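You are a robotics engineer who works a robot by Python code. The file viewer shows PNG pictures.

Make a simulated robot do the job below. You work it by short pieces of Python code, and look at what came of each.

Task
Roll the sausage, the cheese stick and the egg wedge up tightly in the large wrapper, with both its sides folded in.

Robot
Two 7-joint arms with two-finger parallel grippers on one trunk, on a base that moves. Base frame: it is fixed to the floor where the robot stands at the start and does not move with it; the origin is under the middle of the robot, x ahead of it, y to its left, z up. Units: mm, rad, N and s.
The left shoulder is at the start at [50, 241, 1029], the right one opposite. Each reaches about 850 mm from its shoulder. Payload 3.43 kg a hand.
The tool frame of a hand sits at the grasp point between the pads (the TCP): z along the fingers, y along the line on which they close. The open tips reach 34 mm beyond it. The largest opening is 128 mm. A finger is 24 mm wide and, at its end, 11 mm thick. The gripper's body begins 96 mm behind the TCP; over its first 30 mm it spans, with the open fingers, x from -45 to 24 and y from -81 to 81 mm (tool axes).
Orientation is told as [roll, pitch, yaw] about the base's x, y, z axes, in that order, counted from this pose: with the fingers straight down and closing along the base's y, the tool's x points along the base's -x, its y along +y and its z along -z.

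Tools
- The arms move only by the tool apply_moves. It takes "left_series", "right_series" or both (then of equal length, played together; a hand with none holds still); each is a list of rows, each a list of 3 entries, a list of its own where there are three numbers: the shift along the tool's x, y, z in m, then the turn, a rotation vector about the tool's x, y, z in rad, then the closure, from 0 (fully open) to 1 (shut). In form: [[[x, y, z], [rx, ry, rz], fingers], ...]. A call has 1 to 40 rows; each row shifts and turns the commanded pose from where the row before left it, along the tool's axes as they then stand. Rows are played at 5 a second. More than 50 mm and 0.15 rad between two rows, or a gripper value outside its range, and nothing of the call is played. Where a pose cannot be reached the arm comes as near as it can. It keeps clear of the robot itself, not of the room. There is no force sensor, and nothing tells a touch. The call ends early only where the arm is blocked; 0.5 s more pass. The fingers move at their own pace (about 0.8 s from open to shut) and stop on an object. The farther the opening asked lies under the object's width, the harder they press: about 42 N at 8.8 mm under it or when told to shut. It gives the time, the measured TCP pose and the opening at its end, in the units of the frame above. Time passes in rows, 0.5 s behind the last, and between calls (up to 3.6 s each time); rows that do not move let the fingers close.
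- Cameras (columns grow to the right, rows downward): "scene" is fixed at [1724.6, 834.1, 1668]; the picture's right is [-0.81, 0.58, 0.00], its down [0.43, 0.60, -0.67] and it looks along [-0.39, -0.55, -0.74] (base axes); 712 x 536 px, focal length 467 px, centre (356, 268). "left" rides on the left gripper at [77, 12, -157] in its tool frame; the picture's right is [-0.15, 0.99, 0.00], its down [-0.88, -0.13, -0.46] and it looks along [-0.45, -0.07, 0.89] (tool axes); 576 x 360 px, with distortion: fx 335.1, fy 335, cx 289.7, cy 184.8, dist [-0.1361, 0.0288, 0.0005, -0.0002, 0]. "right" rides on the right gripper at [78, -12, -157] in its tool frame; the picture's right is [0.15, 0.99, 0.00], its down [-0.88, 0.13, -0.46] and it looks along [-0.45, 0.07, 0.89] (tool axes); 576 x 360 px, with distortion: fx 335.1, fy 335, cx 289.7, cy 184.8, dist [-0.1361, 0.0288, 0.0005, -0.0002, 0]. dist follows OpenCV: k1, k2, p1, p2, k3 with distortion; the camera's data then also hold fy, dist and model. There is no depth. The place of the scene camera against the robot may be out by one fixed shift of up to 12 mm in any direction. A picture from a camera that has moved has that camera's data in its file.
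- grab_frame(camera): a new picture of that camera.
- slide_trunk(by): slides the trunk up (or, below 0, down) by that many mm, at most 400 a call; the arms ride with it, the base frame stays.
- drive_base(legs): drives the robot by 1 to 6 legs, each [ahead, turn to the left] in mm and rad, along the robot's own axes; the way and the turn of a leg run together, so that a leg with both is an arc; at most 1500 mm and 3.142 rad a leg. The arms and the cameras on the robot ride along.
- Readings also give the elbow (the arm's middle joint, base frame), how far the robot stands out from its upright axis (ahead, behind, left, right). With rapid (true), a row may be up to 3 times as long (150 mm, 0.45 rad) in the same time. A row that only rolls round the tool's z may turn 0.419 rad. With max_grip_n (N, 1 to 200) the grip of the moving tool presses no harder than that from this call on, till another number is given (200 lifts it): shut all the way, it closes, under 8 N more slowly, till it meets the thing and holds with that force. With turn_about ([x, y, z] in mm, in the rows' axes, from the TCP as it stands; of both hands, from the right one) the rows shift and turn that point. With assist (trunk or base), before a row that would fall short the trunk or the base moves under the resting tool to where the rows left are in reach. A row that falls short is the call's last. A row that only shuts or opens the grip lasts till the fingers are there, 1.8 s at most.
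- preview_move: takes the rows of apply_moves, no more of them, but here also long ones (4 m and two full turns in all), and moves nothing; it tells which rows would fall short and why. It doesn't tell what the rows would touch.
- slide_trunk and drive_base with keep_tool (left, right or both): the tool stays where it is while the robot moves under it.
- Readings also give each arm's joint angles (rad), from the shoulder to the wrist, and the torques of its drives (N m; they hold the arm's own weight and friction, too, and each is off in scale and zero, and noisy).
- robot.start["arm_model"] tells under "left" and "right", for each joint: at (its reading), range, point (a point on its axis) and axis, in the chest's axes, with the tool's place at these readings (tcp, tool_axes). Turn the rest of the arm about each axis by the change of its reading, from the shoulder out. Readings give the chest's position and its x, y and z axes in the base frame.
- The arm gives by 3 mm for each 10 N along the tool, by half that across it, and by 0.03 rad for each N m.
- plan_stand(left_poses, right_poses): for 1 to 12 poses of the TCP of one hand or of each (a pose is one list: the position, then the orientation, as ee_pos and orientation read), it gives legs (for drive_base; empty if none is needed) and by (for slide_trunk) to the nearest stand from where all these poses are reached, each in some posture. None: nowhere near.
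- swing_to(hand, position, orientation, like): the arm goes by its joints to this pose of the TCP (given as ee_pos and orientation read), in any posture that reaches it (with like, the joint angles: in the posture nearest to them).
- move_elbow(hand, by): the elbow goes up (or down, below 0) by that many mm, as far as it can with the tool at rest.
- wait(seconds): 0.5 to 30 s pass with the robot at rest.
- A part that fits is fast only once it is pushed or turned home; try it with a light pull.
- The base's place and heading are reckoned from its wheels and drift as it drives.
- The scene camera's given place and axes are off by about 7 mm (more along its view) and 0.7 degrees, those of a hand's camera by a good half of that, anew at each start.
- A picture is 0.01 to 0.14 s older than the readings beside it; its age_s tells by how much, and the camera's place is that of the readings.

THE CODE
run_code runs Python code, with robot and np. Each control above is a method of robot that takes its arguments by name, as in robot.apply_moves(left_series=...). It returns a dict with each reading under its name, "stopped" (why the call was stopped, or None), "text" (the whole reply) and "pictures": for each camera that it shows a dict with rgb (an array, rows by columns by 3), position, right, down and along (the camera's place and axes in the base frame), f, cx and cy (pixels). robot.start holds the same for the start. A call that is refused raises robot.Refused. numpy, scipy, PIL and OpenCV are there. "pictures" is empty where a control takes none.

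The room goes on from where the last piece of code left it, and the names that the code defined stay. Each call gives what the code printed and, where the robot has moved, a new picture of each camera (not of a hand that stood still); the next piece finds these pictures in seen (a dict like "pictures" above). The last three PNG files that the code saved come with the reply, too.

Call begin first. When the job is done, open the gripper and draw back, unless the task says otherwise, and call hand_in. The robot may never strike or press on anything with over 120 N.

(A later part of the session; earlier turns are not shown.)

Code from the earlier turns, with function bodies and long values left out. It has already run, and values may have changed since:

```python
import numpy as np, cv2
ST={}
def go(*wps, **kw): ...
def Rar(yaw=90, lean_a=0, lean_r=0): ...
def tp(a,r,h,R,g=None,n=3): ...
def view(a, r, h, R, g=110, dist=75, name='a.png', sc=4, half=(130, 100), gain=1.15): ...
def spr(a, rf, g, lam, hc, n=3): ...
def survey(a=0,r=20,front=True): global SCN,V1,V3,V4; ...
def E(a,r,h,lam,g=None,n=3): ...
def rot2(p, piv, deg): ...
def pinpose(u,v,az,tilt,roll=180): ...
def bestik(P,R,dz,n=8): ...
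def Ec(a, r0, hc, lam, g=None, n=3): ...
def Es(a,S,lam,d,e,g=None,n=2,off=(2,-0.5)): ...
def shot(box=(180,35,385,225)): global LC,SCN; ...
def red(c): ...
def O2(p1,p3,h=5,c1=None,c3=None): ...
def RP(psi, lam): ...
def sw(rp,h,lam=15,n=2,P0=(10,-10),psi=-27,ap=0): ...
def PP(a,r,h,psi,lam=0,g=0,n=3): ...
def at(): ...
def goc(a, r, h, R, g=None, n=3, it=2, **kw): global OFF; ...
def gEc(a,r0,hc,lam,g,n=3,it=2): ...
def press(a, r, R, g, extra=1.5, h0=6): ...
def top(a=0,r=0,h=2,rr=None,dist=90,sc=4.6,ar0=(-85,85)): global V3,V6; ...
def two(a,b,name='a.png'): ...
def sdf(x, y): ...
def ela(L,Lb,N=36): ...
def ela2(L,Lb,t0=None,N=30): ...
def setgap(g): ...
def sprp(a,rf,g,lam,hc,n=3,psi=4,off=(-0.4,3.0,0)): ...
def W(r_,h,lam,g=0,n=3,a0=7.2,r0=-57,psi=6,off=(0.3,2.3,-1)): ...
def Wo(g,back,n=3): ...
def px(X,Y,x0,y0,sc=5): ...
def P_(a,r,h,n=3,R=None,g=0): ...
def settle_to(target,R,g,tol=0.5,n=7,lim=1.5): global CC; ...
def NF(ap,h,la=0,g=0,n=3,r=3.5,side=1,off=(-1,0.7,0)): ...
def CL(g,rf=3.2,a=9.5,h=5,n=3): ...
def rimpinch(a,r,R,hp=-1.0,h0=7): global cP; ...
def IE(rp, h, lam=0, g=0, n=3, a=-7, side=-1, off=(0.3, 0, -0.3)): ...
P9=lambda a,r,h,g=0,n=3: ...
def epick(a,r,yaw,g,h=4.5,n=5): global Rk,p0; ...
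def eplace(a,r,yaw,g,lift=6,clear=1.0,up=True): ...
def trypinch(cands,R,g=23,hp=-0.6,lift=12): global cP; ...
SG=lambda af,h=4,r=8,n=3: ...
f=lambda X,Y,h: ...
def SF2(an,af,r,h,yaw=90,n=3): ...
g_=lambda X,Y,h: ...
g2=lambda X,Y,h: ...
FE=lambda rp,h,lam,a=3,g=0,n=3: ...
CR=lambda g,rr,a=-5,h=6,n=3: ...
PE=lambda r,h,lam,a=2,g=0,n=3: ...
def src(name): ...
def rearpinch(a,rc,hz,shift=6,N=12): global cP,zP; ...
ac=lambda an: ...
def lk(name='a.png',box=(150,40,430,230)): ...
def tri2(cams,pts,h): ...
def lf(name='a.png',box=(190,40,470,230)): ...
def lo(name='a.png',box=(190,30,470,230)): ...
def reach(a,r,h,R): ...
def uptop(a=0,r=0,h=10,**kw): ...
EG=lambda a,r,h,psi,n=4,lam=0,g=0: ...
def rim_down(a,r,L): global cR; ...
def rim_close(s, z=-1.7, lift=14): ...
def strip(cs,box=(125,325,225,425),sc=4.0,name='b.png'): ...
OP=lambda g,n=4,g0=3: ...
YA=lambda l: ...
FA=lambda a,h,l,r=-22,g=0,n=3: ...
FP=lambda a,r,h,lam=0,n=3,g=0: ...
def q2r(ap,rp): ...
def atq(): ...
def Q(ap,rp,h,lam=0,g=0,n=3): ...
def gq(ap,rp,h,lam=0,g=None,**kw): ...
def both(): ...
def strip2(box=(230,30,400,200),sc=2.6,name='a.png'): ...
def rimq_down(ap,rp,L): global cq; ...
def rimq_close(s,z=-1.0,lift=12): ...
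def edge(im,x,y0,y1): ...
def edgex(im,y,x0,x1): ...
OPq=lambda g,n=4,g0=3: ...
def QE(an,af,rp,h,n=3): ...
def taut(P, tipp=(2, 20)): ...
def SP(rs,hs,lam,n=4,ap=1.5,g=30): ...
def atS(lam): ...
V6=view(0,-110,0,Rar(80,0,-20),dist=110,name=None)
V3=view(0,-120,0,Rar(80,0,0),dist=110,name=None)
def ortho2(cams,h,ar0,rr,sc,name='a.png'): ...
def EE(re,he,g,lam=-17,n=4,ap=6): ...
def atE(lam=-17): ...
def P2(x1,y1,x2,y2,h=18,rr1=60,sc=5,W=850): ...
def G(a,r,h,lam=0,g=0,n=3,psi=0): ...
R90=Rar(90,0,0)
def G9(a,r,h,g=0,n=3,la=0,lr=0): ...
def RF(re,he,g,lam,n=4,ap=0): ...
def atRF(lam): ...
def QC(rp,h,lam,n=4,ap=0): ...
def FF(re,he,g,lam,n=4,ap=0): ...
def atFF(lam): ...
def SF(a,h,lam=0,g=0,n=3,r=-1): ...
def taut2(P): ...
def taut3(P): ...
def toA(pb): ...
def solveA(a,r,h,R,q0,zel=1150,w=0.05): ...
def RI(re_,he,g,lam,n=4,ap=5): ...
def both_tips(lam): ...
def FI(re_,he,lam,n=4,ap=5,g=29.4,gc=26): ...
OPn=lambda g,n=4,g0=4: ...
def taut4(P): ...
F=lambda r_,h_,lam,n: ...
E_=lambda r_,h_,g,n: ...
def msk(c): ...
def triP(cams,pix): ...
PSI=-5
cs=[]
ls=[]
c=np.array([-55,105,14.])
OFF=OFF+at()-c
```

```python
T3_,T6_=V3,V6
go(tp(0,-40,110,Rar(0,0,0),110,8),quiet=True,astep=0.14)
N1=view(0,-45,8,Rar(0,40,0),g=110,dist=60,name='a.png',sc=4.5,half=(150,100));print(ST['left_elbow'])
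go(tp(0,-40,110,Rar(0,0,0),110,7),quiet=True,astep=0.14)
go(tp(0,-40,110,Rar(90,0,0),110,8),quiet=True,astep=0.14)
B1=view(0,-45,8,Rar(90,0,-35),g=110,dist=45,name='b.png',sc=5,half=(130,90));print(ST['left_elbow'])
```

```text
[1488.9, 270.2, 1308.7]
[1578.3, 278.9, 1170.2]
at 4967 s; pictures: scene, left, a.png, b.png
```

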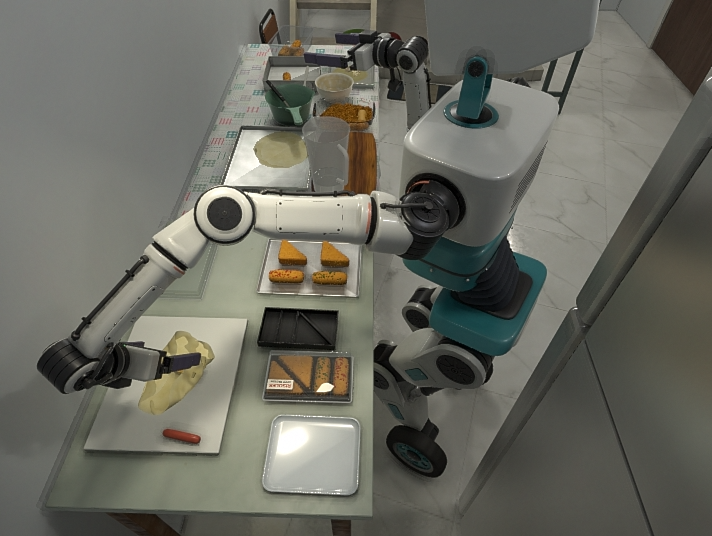

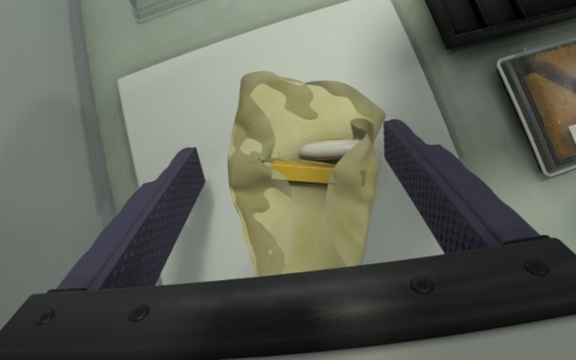

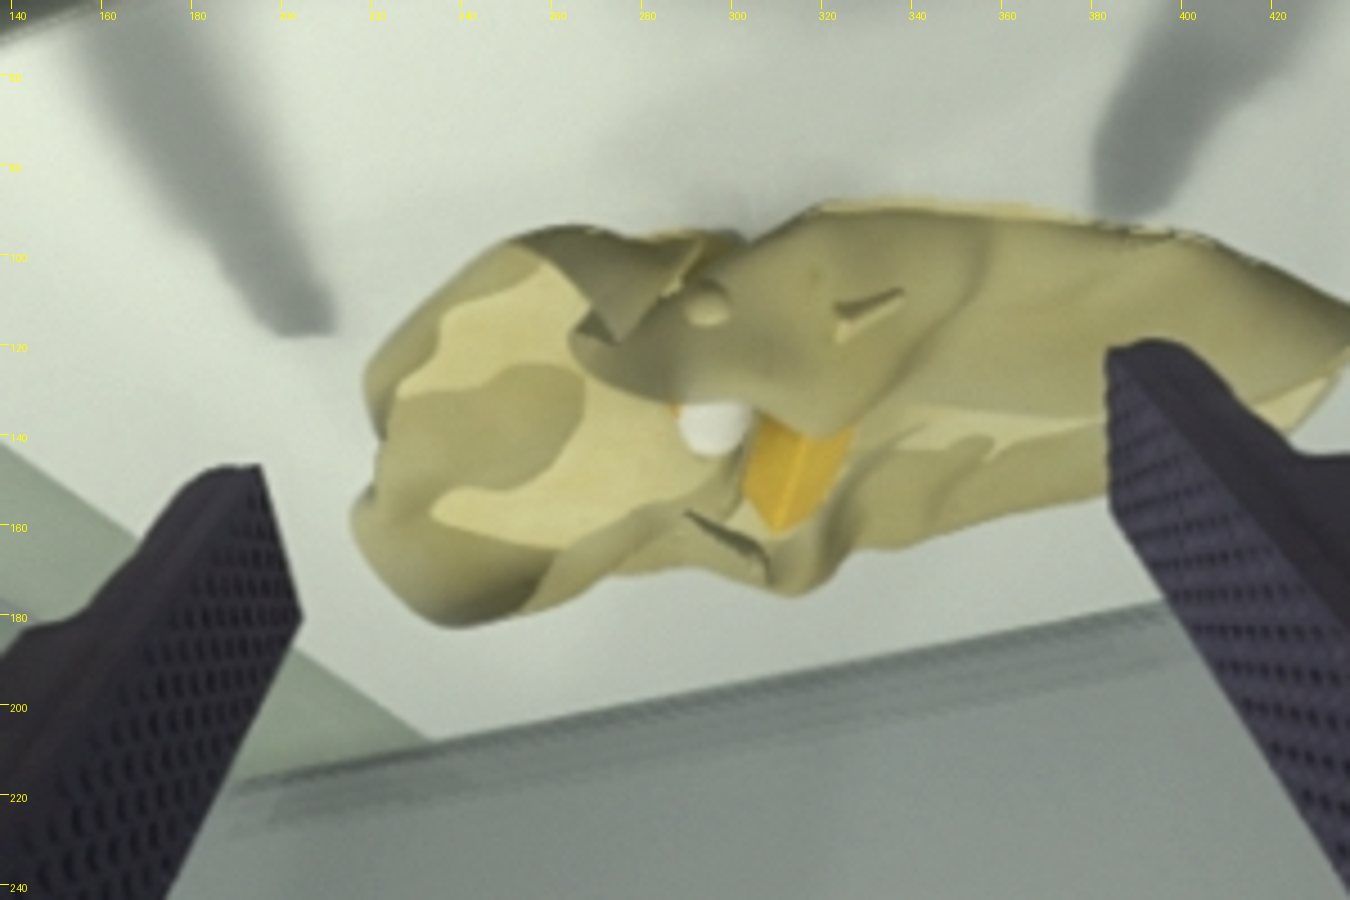

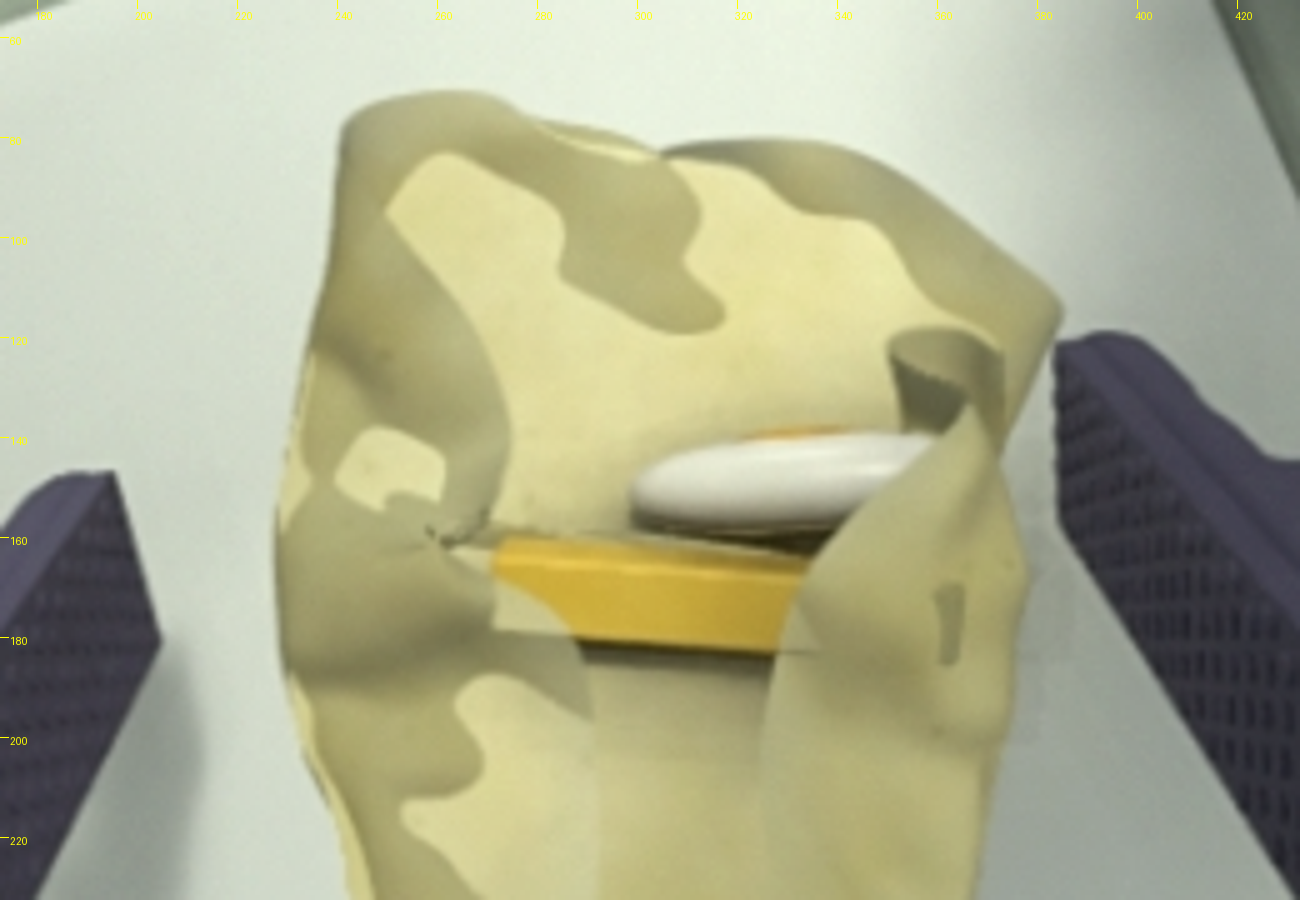

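```python
print(tri2([T3_,T6_],[(3.5,-38.5),(2.7,-38.5)],9),tri2([T3_,T6_],[(-20,-44.5),(-20,-44.5)],9),tri2([T3_,T6_],[(-20,-29),(-20,-30.5)],9))
O=np.array([-12.,-38.5]);PSI=-10
go(tp(-10,-45,90,R90,40,6),quiet=True,astep=0.14,max_grip_n=200)
go(tp(-12,-45,55,RP(PSI,0),26,7),quiet=True,astep=0.14);setgap(28);print(ST['left_elbow'])
gq(0,6-14,34,0,28,n=3,it=2)
gq(0,6-14,21,0,28,n=3,it=2)
cs=[];ls=[];both()
go(RI(5.5,16,28,0,3,0),RI(1.5,13,28,0,4,0),quiet=True);both_tips(0);both()
go(RI(-2,9,28,0,4,0),quiet=True);both_tips(0);both()
strip(ls,box=(200,30,400,220),sc=3,name='a.png');strip(cs,box=(140,315,230,405),name='b.png',sc=5.5)
```

```text
[  3.1 -38.5   9. ] [-20.  -44.5   9. ] [-19.8 -30.1  12.3]
gap set 27.8
[1451.9, 187.8, 1254.4]
at [-12.1 -45.5  35.1] off [5.3 4.3 2.7] gap 27.8
 q [ 1.1 -6.9 35.1]
at [-14.6 -46.4  21.3] off [4.1 4.2 2. ] gap 27.8
 q [-1.2 -8.2 21.3]
a 0.6 front [-27.   14.2] rear [ 0.8 14.2] gap 27.9 elbow z 1239.4
a 2.3 front [-29.3  10.3] rear [-1.3 10.3] gap 28.0 elbow z 1239.6
at 4980 s; pictures: scene, left, a.png, b.png
```

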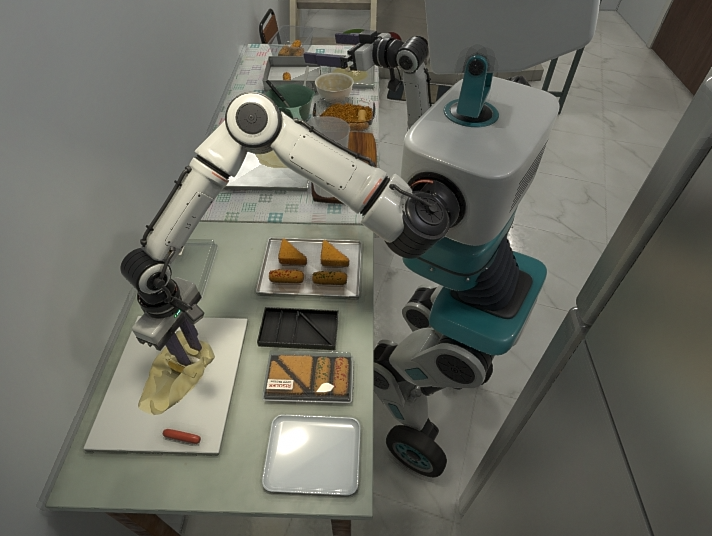

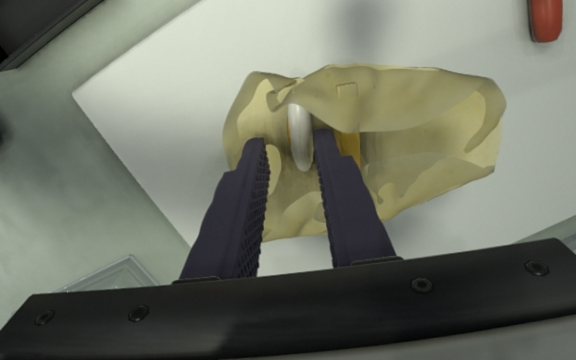

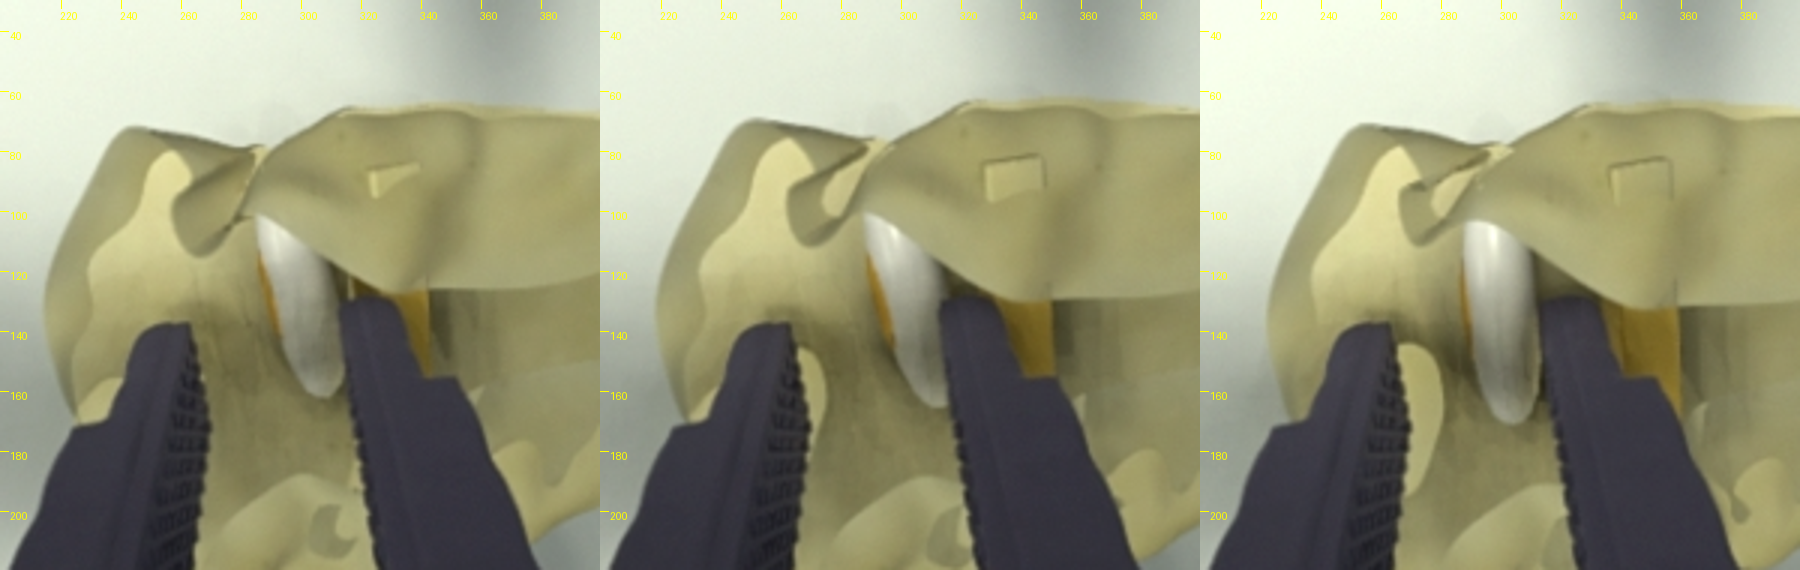

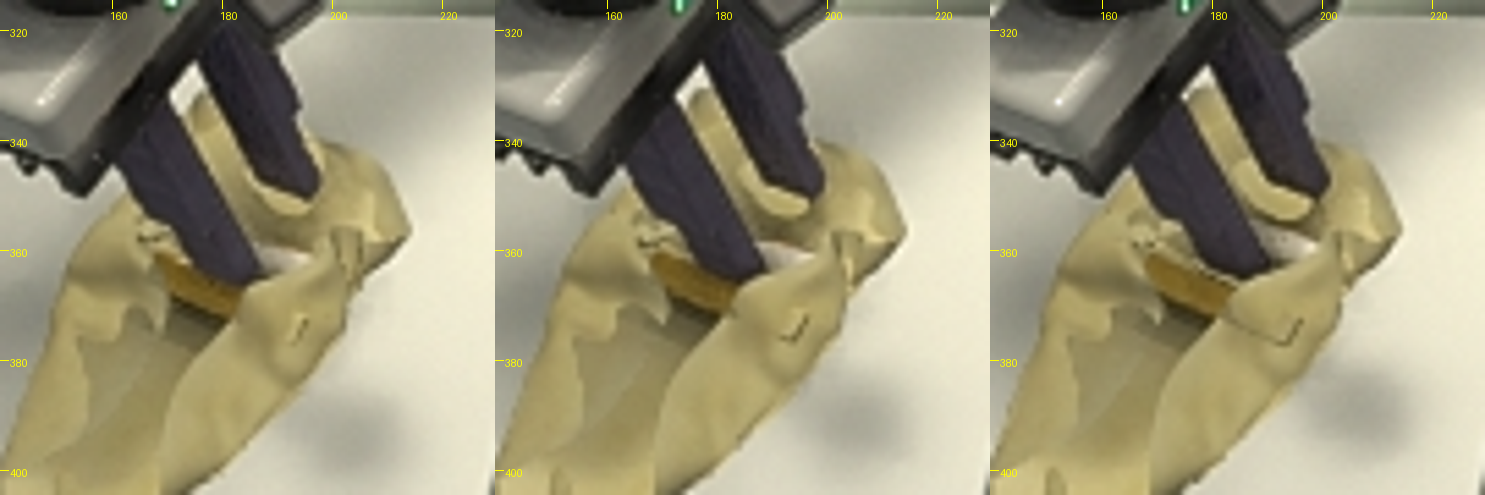

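```python
cs=[];ls=[]
go(RI(-2.5,3.5,28,0,3,-1),quiet=True);both_tips(0)
go(RI(-2.5,3.5,20,0,3,-1),RI(-2.5,3.5,15,0,3,-1),quiet=True,max_grip_n=4)
go(Q(-1,-9,3.5,0,6,3),Q(-1,-9,3.5,0,6,4),quiet=True,max_grip_n=4);both_tips(0);both()
go(Q(0,-9,6,0,6,2),Q(14,-8,7,0,6,5),quiet=True);both_tips(0);both()
go(Q(16,-8,16,0,6,4),Q(16,-8,36,0,6,4),quiet=True);both_tips(0);both()
strip(ls,box=(200,20,420,220),sc=2.7,name='a.png');strip(cs,box=(140,310,230,400),name='b.png',sc=5.5)
```

```text
a 0.6 front [-29.7   3.1] rear [-1.7  3.1] gap 28.0 elbow z 1235.0
a -1.5 front [-14.    5.3] rear [-1.5  5.3] gap 12.5 elbow z 1233.7
a 15.1 front [-14.4   7.4] rear [-1.8  7.4] gap 12.5 elbow z 1228.4
a 17.0 front [-15.2  34.7] rear [-2.7 34.7] gap 12.5 elbow z 1242.0
at 4989 s; pictures: scene, left, a.png, b.png
```

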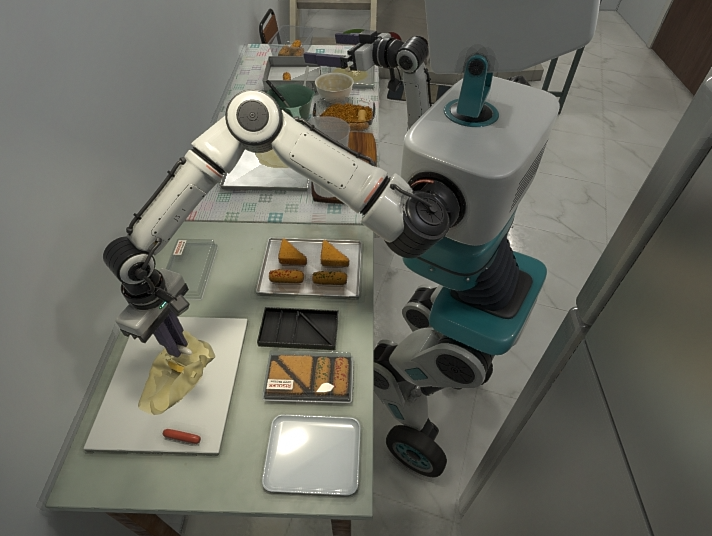

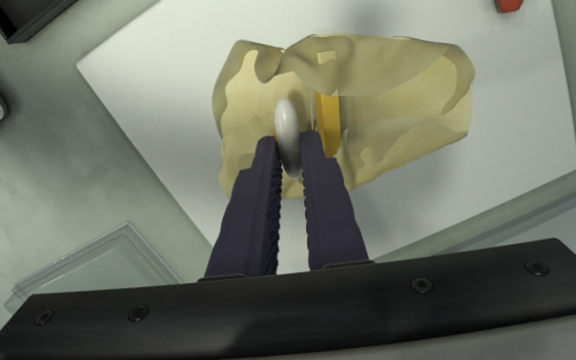

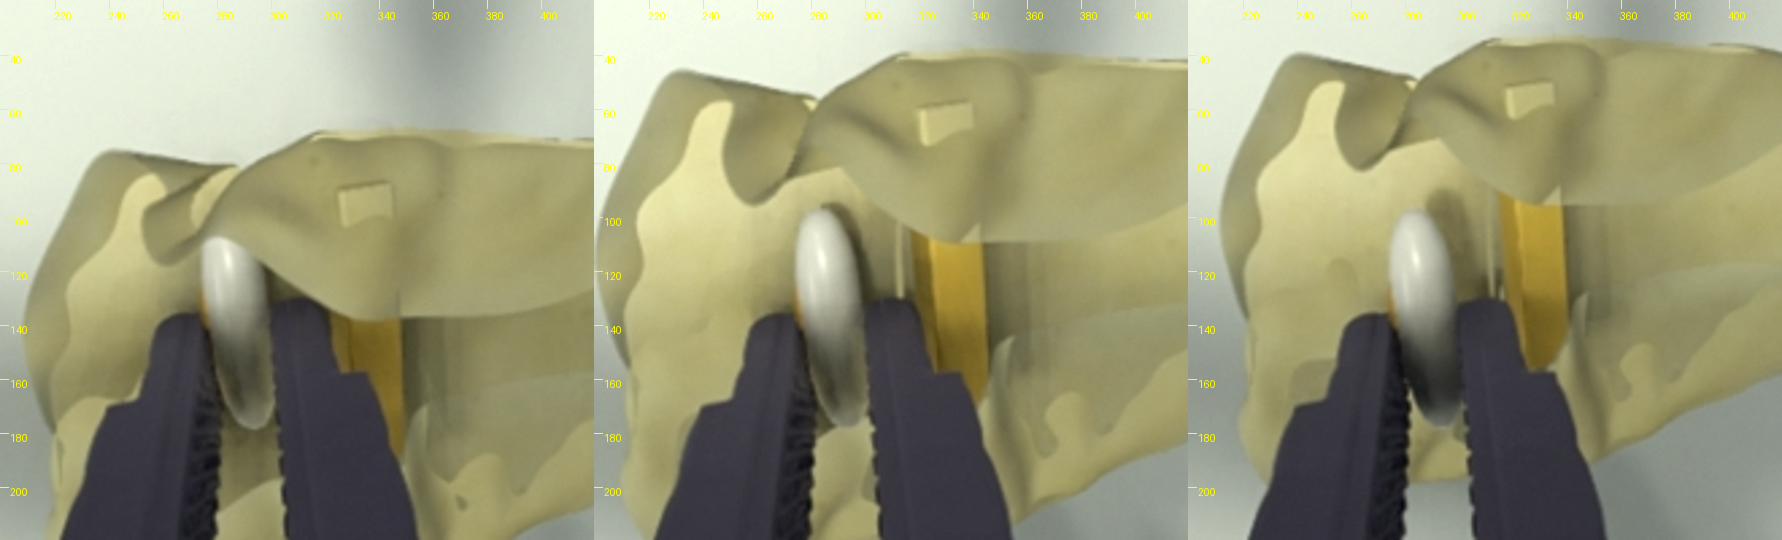

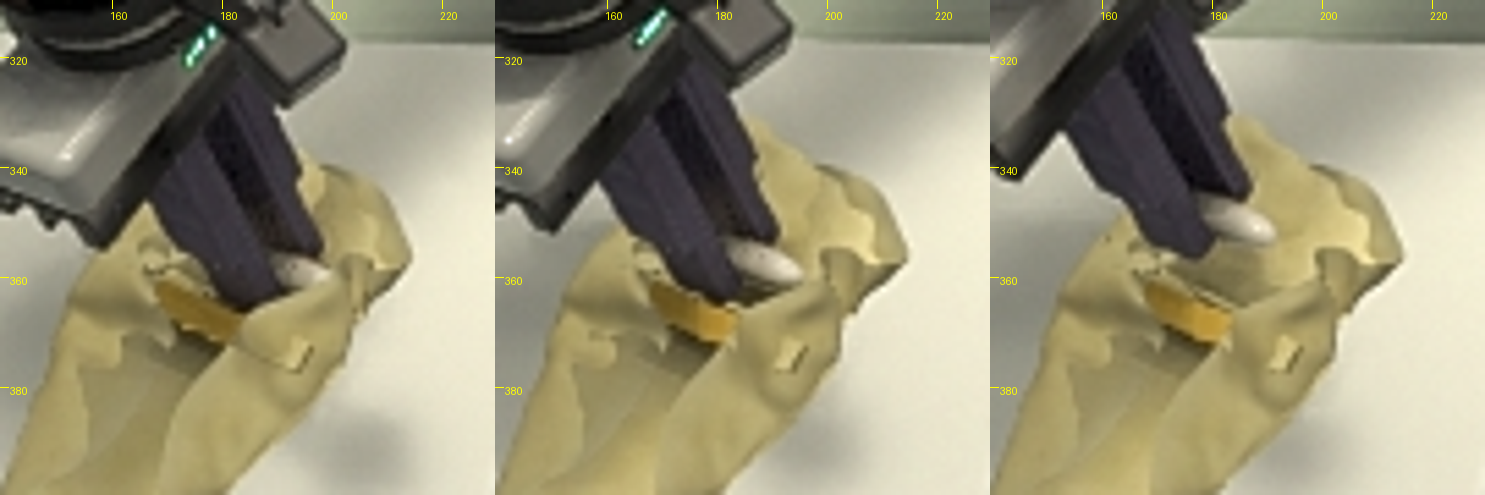

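```python
go(G(5,-40,48,0,6,3,-10),G(45,112,48,0,6,10,0),quiet=True);print(at(),ST['left_finger_gap'])
c=np.array([45,112,13.]);go(G(*c,0,6,4,0),quiet=True);OFF=OFF+at()-c;print(at(),OFF)
go(G(45,112,6,0,6,3,0),G(45,112,3.5,0,6,3,0),quiet=True);print(at())
go(G(45,112,3.5,0,20,4,0),G(45,112,3.5,0,32,4,0),quiet=True,max_grip_n=20);print(at(),ST['left_finger_gap'])
go(G(45,112,45,0,32,4,0),quiet=True)
uptop(0,-25,h=8,rr=(-125,125),ar0=(-110,80),sc=3.9)
```

```text
[ 45.4 110.1  46.6] 12.5
[ 45.3 112.3  11.7] [4.44 4.47 0.73]
[ 44.9 111.4   4.6]
[ 44.8 111.4   4.6] 32.0
at 5004 s; pictures: scene, left, a.png
```

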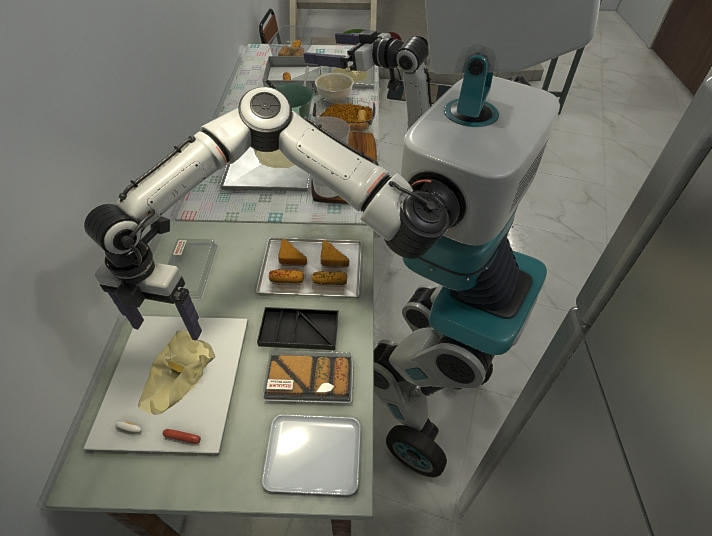

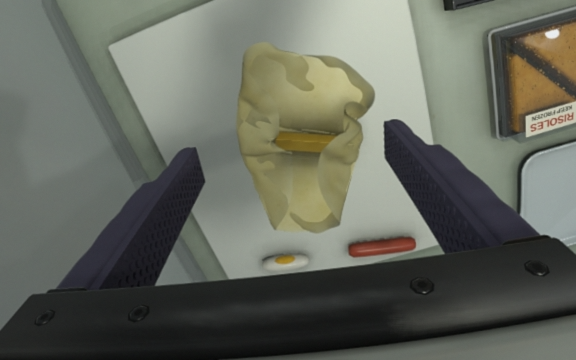

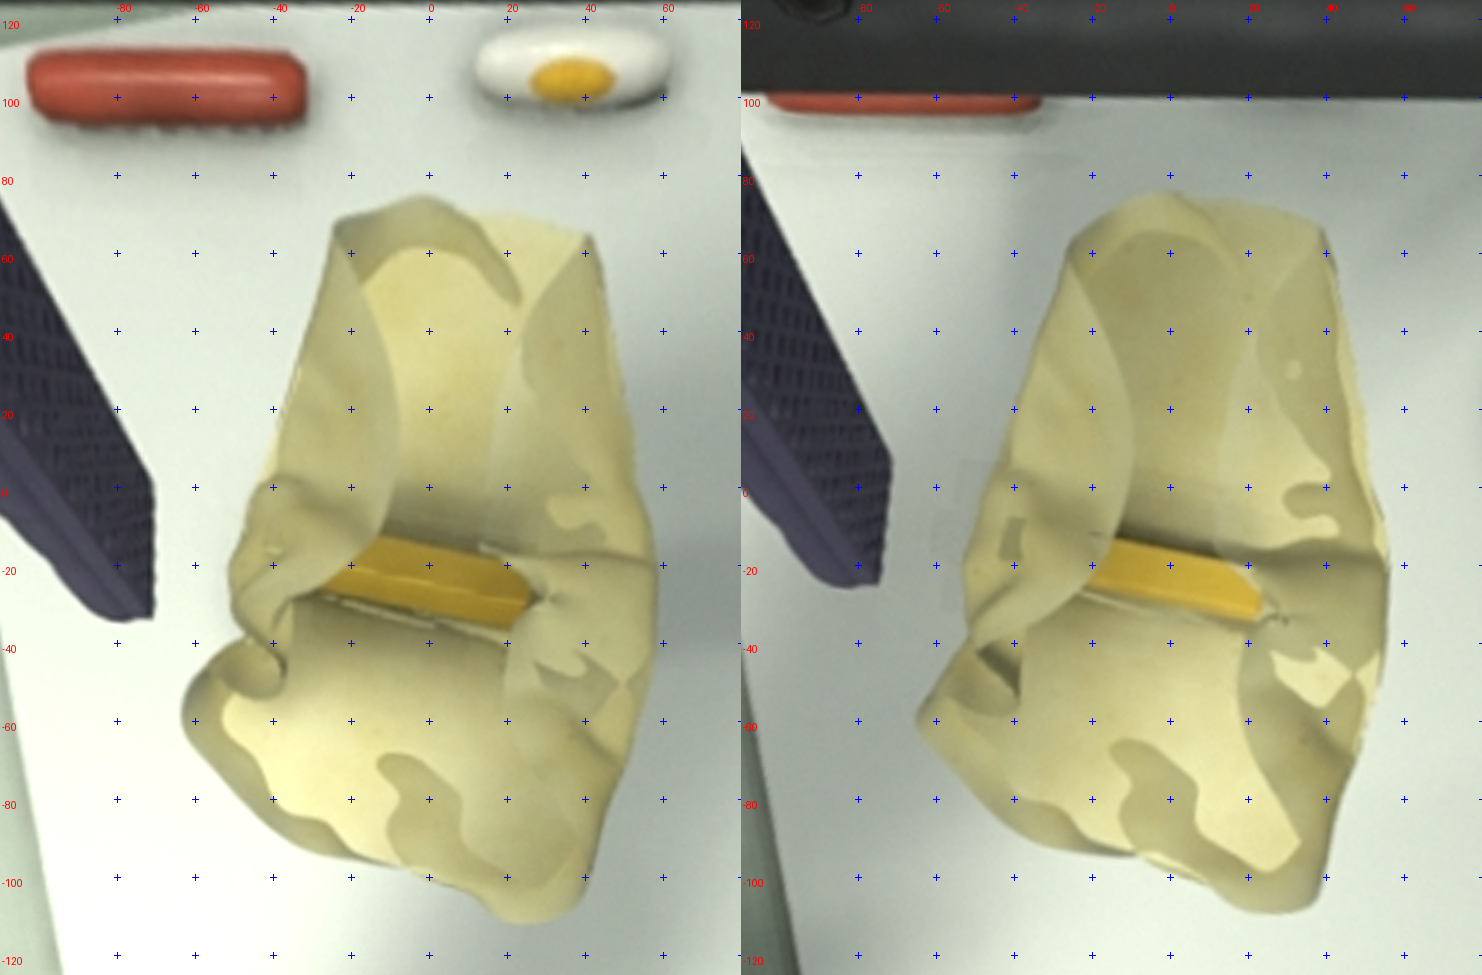

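```python
O=np.array([0.,0.]);PSI=90
go(tp(0,-66,70,R90,20,4),quiet=True,max_grip_n=200)
L=-8;l=np.radians(L)
print(np.round(RP(90,0)-R90,2))
go(tp(0,-66,50,RP(PSI,L),4,4),quiet=True);setgap(4);print(ST['left_elbow'])
gq(-68,11-13*np.cos(l),24,L,4,n=3,it=2)
gq(-68,11-13*np.cos(l),11,L,4,n=3,it=2)
cs=[];ls=[]
go(RF(11,3,4,L,3,-68),RF(11,-0.5,4,L,3,-68),quiet=True);print(atRF(L));both()
go(RF(11,-0.5,20,L,8,-68),RF(11,-0.5,20,L,2,-68),quiet=True);print(atRF(L));both()
go(RF(11,-0.5,36,L,8,-68),RF(11,-0.5,36,L,2,-68),quiet=True);print(atRF(L));both()
strip(ls,box=(170,50,410,280),sc=2.5,name='a.png');strip(cs,box=(130,305,240,420),name='b.png',sc=5)
```

```text
[[0. 0. 0.]
 [0. 0. 0.]
 [0. 0. 0.]]
gap set 2.7
[1412.7, 148.3, 1217.5]
at [  2.7 -68.3  24.8] off [5.4 4.3 4. ] gap 2.7
 q [-68.3  -2.7  24.8]
at [  2.6 -68.7  10.4] off [5.1 2.2 2.8] gap 2.7
 q [-68.7  -2.6  10.4]
[-66.2   9.7  -0.1   2.7]
[-66.5  11.3   0.9  20. ]
[-66.   11.2  -0.3  36. ]
at 5029 s; pictures: scene, left, a.png, b.png
```

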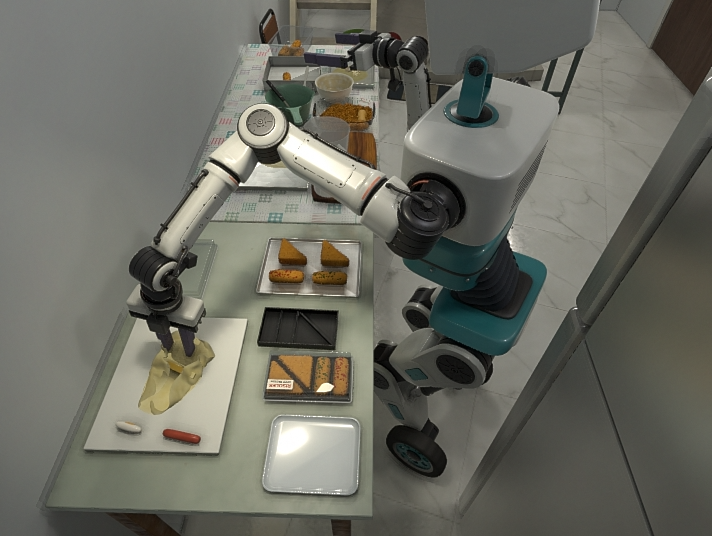

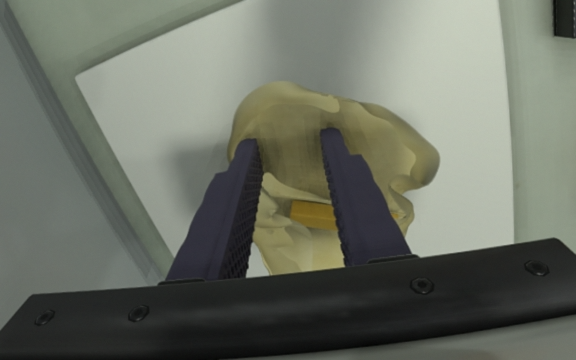

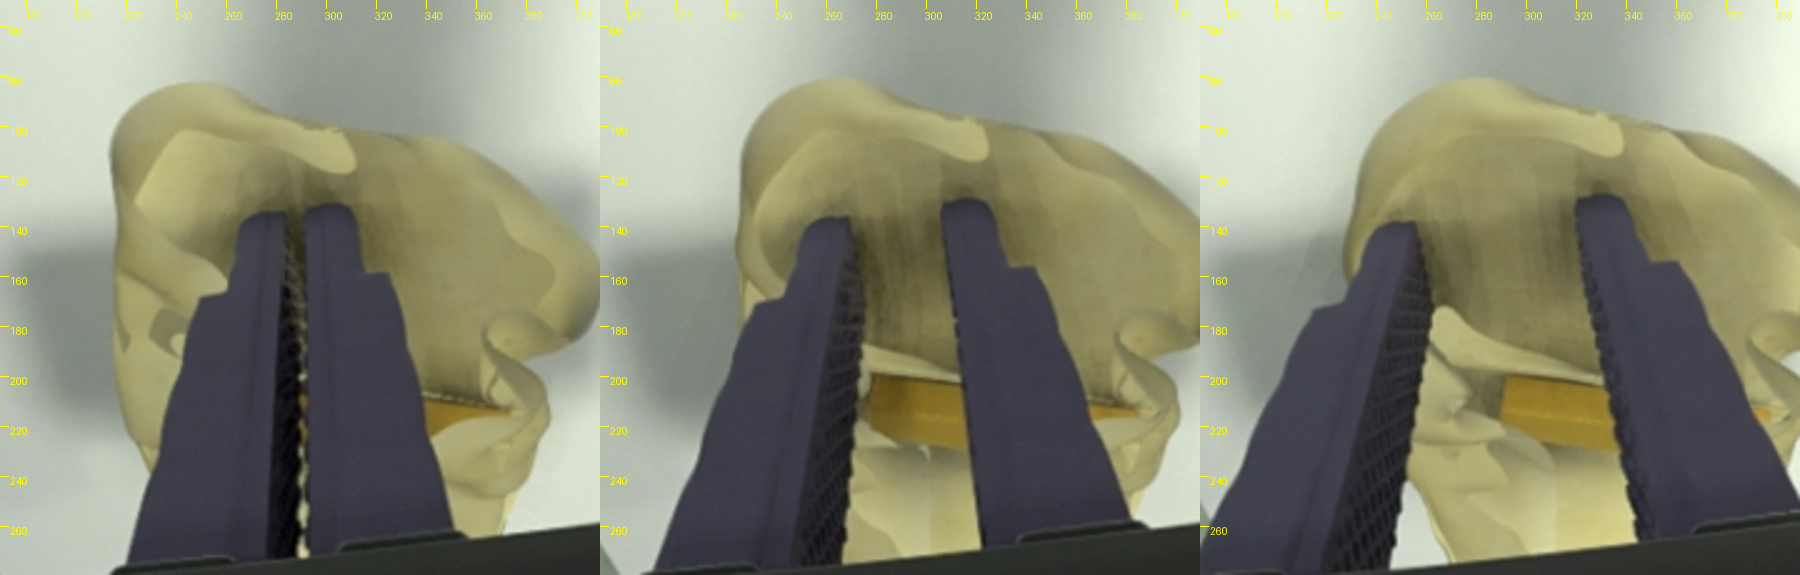

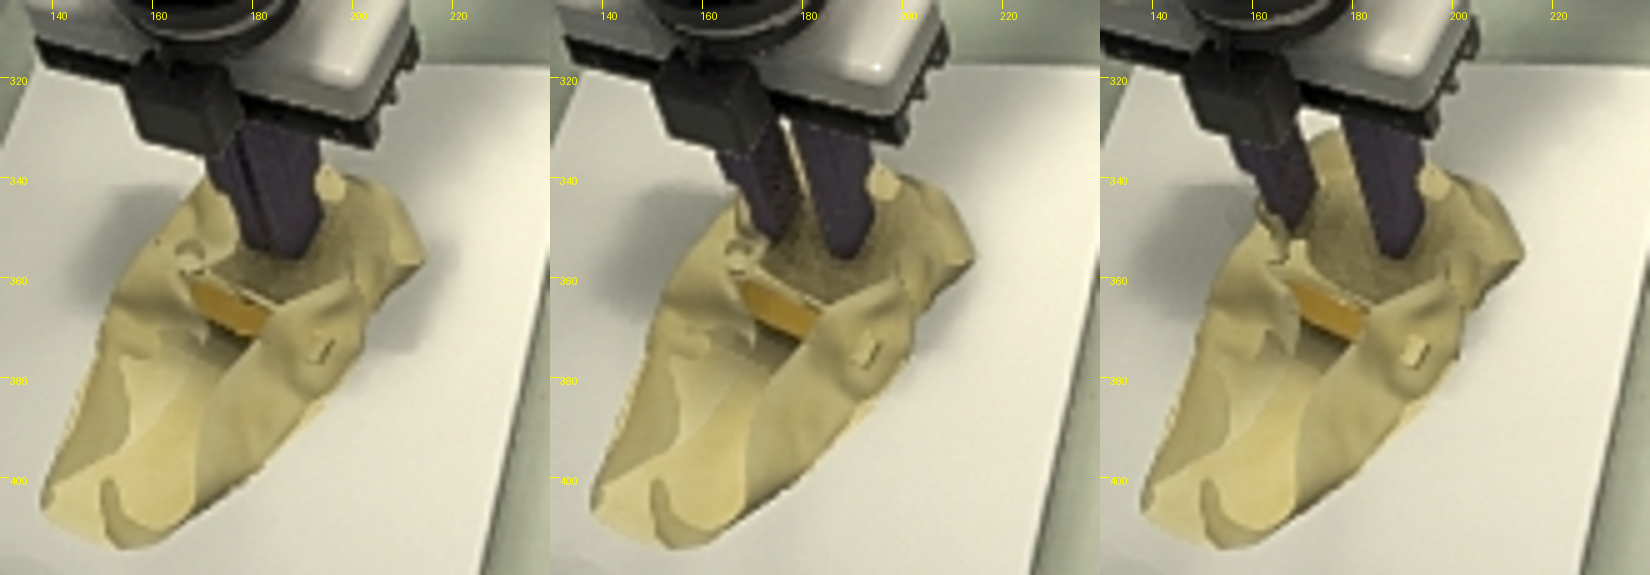

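```python
cs=[];ls=[]
go(RF(11,-0.5,50,L,7,-68),RF(11,-0.5,50,L,2,-68),quiet=True);print(atRF(L));both()
go(RF(11,-0.5,64,-6,7,-68),RF(11,-0.5,64,-6,2,-68),quiet=True);print(atRF(-6));both()
go(RF(11,-0.5,76,-4,7,-68),RF(11,-0.5,76,-4,2,-68),quiet=True);print(atRF(-4));both()
strip(ls,box=(170,50,430,300),sc=2.3,name='a.png');strip(cs,box=(115,305,240,420),name='b.png',sc=4.6)
```

```text
[-67.9  10.8  -0.2  50. ]
[-66.4  10.8   0.1  64. ]
[-66.8  11.9   0.7  76.3]
at 5036 s; pictures: scene, left, a.png, b.png
```

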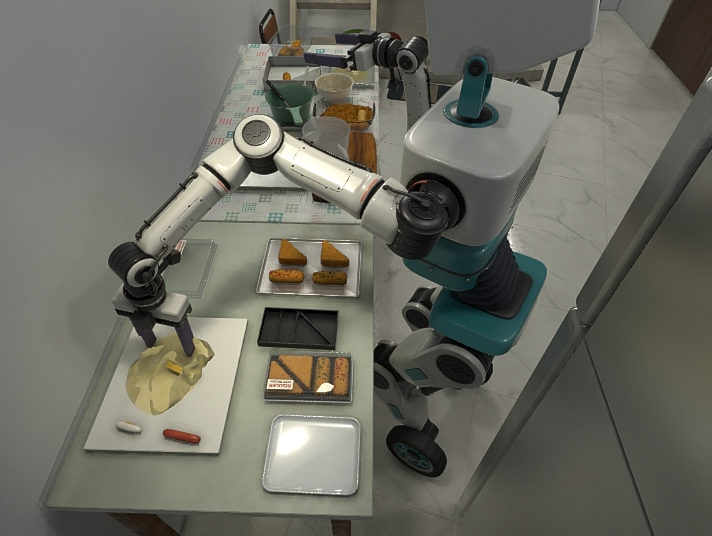

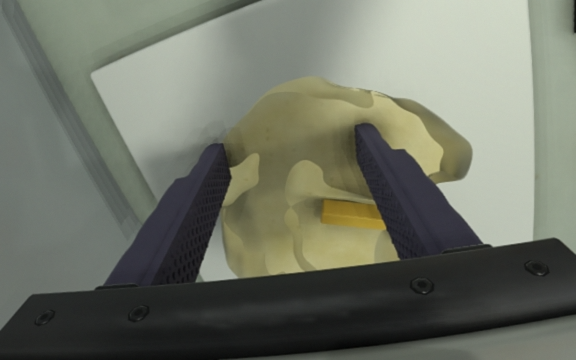

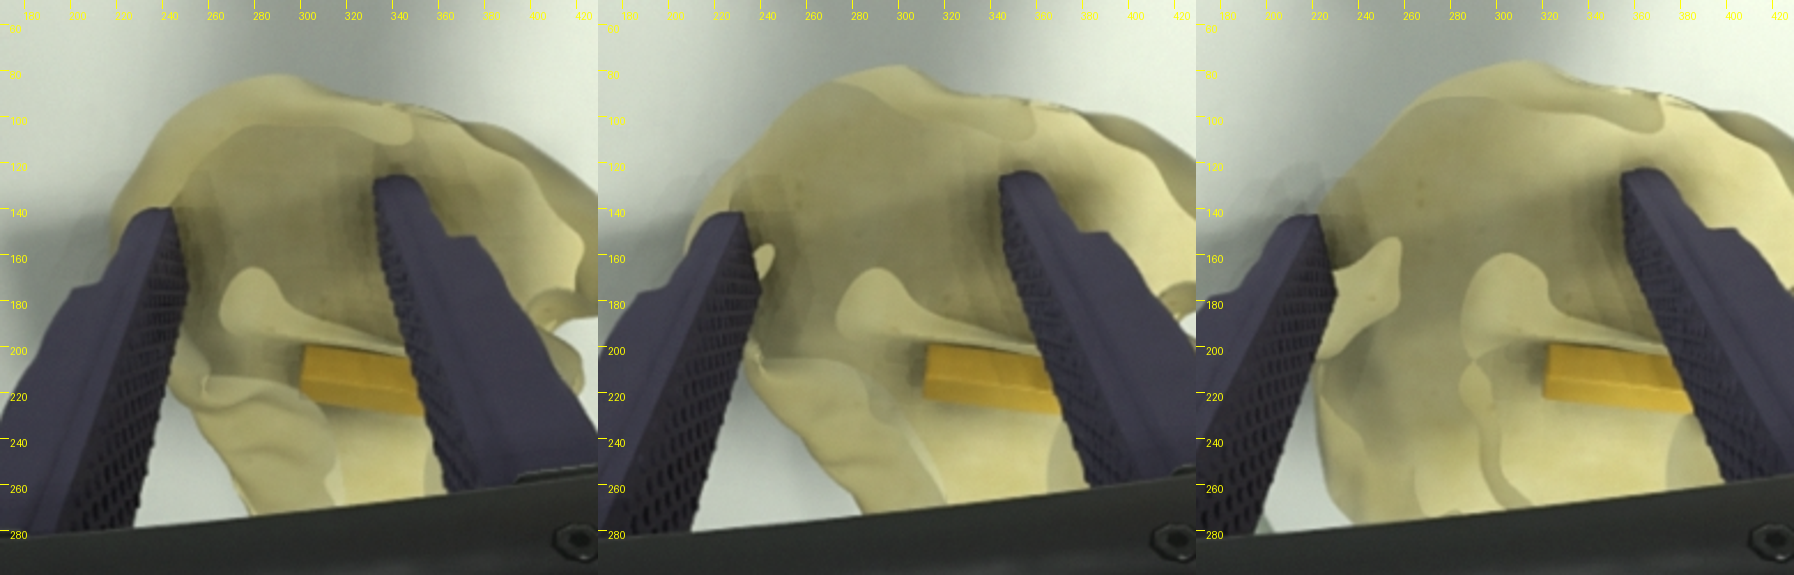

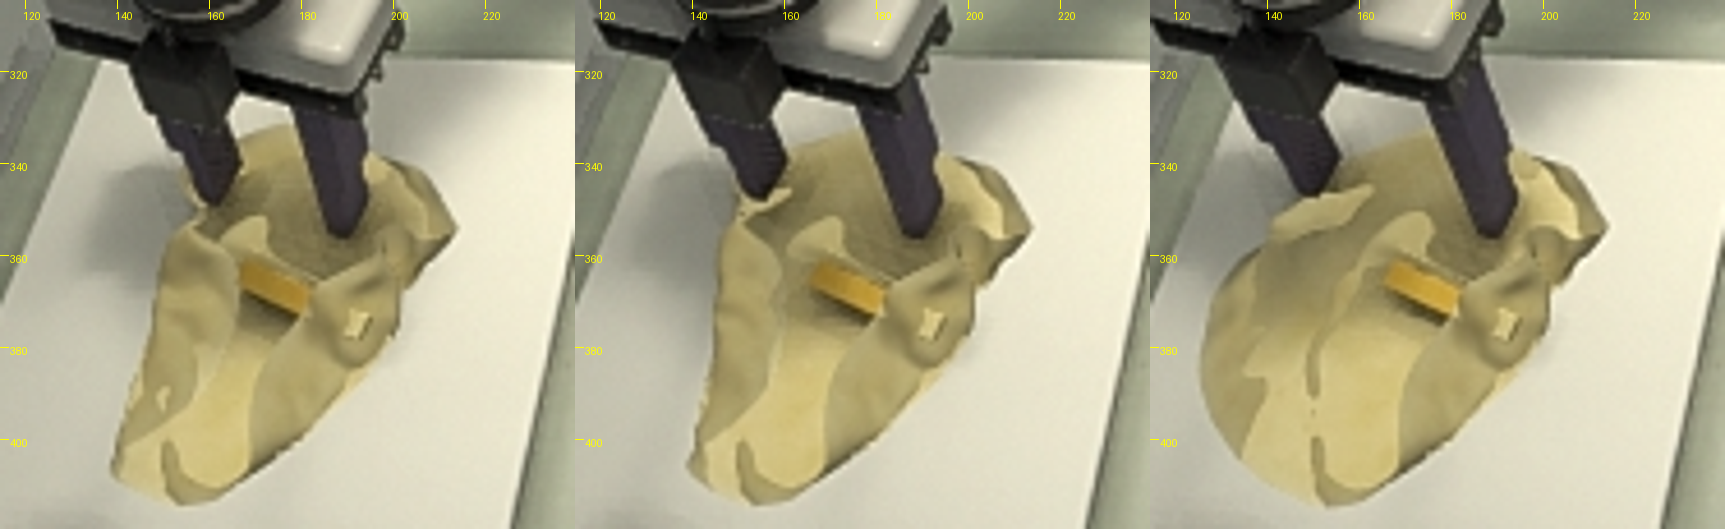

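```python
go(RF(11,8,76,-4,2,-68),RF(11,45,76,-2,4,-68),quiet=True)
uptop(12,-25,h=5,rr=(-125,125),ar0=(-80,115),sc=3.9)
```

```text
at 5042 s; pictures: scene, left, a.png
```

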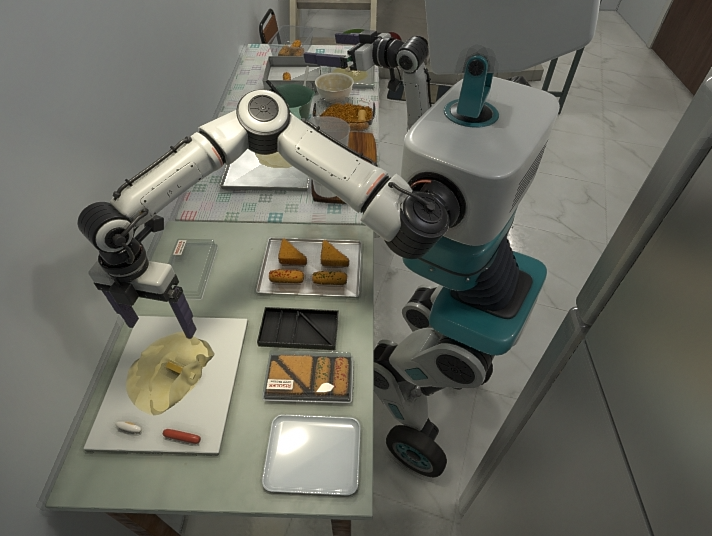

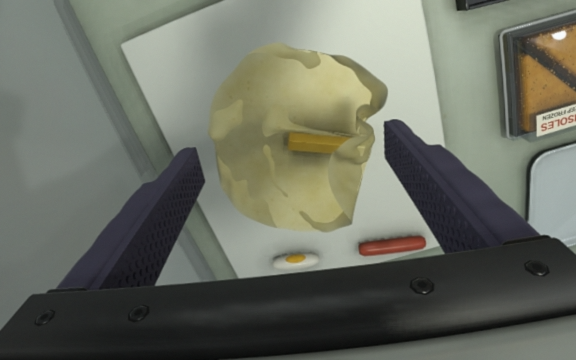

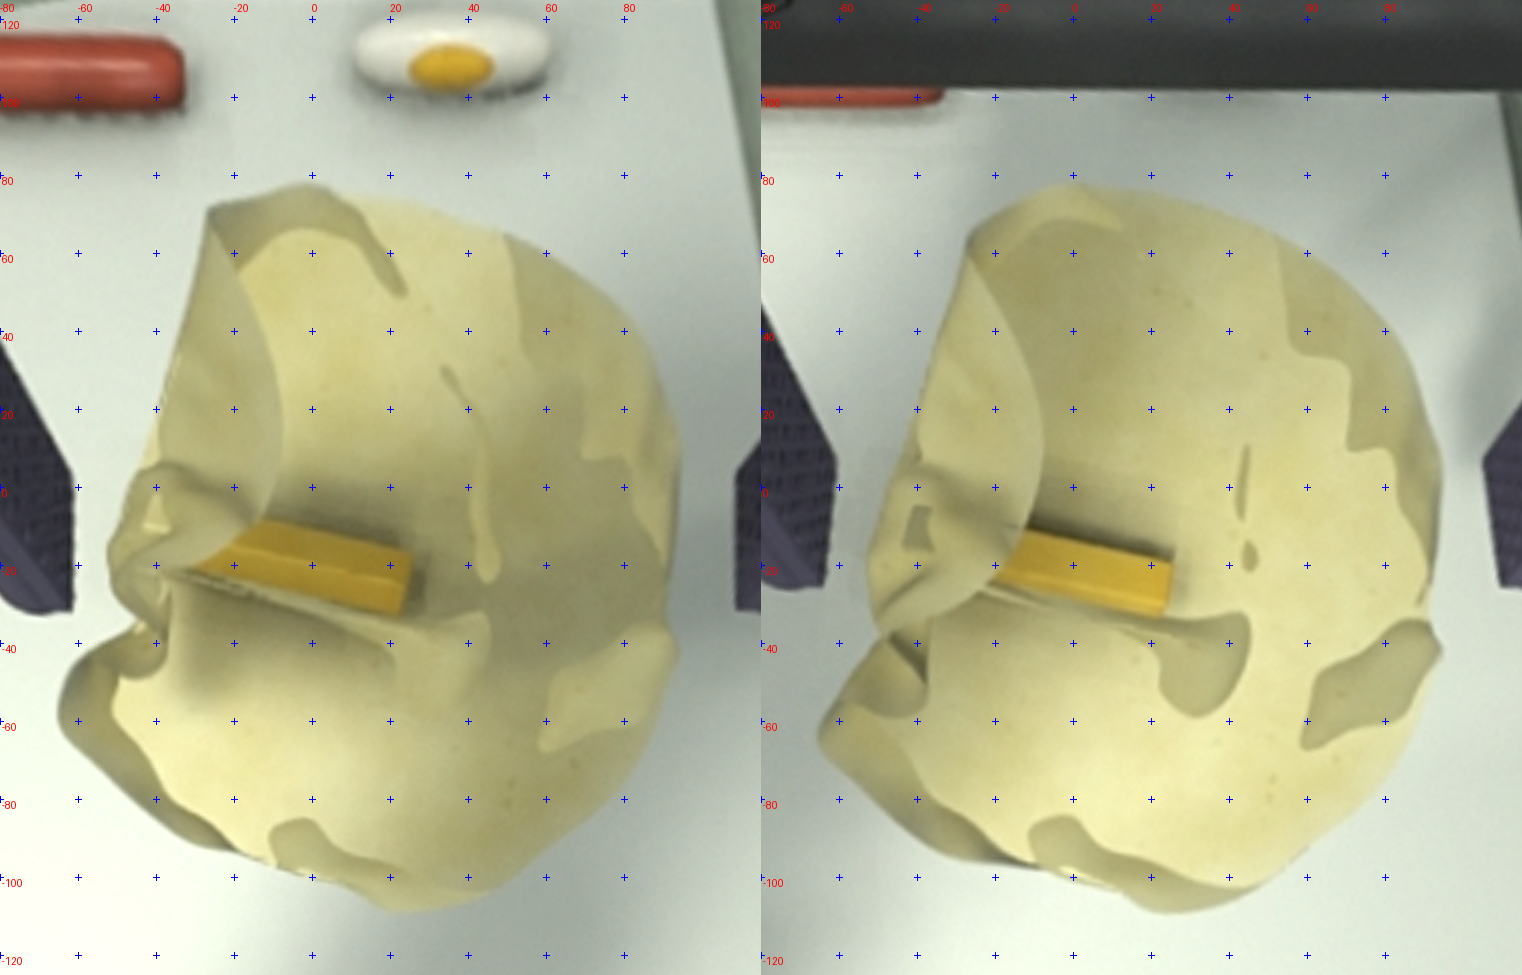

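```python
O=np.array([0.,0.]);PSI=90
L=7;l=np.radians(L)
go(tp(-12,-48,70,R90,20,4),quiet=True,max_grip_n=200)
go(tp(-12,-48,50,RP(PSI,L),6,4),quiet=True);setgap(6);print(ST['left_elbow'])
gq(-48,-2+14*np.cos(l),24,L,6,n=3,it=2)
gq(-48,-2+14*np.cos(l),11,L,6,n=3,it=2)
cs=[];ls=[]
go(FF(-2,3,6,L,3,-48),FF(-2,-0.3,6,L,3,-48),quiet=True);print(atFF(L))
go(FF(-2,-0.3,24,L,9,-48),FF(-2,-0.3,24,L,2,-48),quiet=True);print(atFF(L));both()
go(FF(-2,-0.3,40,L,8,-48),FF(-2,-0.3,40,L,2,-48),quiet=True);print(atFF(L));both()
go(FF(-2,-0.3,56,6,8,-48),FF(-2,-0.3,56,6,2,-48),quiet=True);print(atFF(6));both()
strip(ls,box=(170,50,430,300),sc=2.3,name='a.png');strip(cs,box=(115,305,240,420),name='b.png',sc=4.6)
```

```text
gap set 5.8
[1451.0, 153.9, 1187.5]
at [-12.2 -47.7  26.1] off [4.1 4.6 4. ] gap 5.8
 q [-47.7  12.2  26.1]
at [-10.1 -48.8  13.2] off [5.7 3.6 4. ] gap 5.8
 q [-48.8  10.1  13.2]
[-47.8  -1.5   0.5   5.7  15.    2.5]
[-47.6  -1.3   0.5  23.5  33.    4.7]
[-46.5  -0.5   2.   39.4  49.6   8.1]
[-48.3  -1.5   0.4  55.5  64.6   7.4]
at 5060 s; pictures: scene, left, a.png, b.png
```

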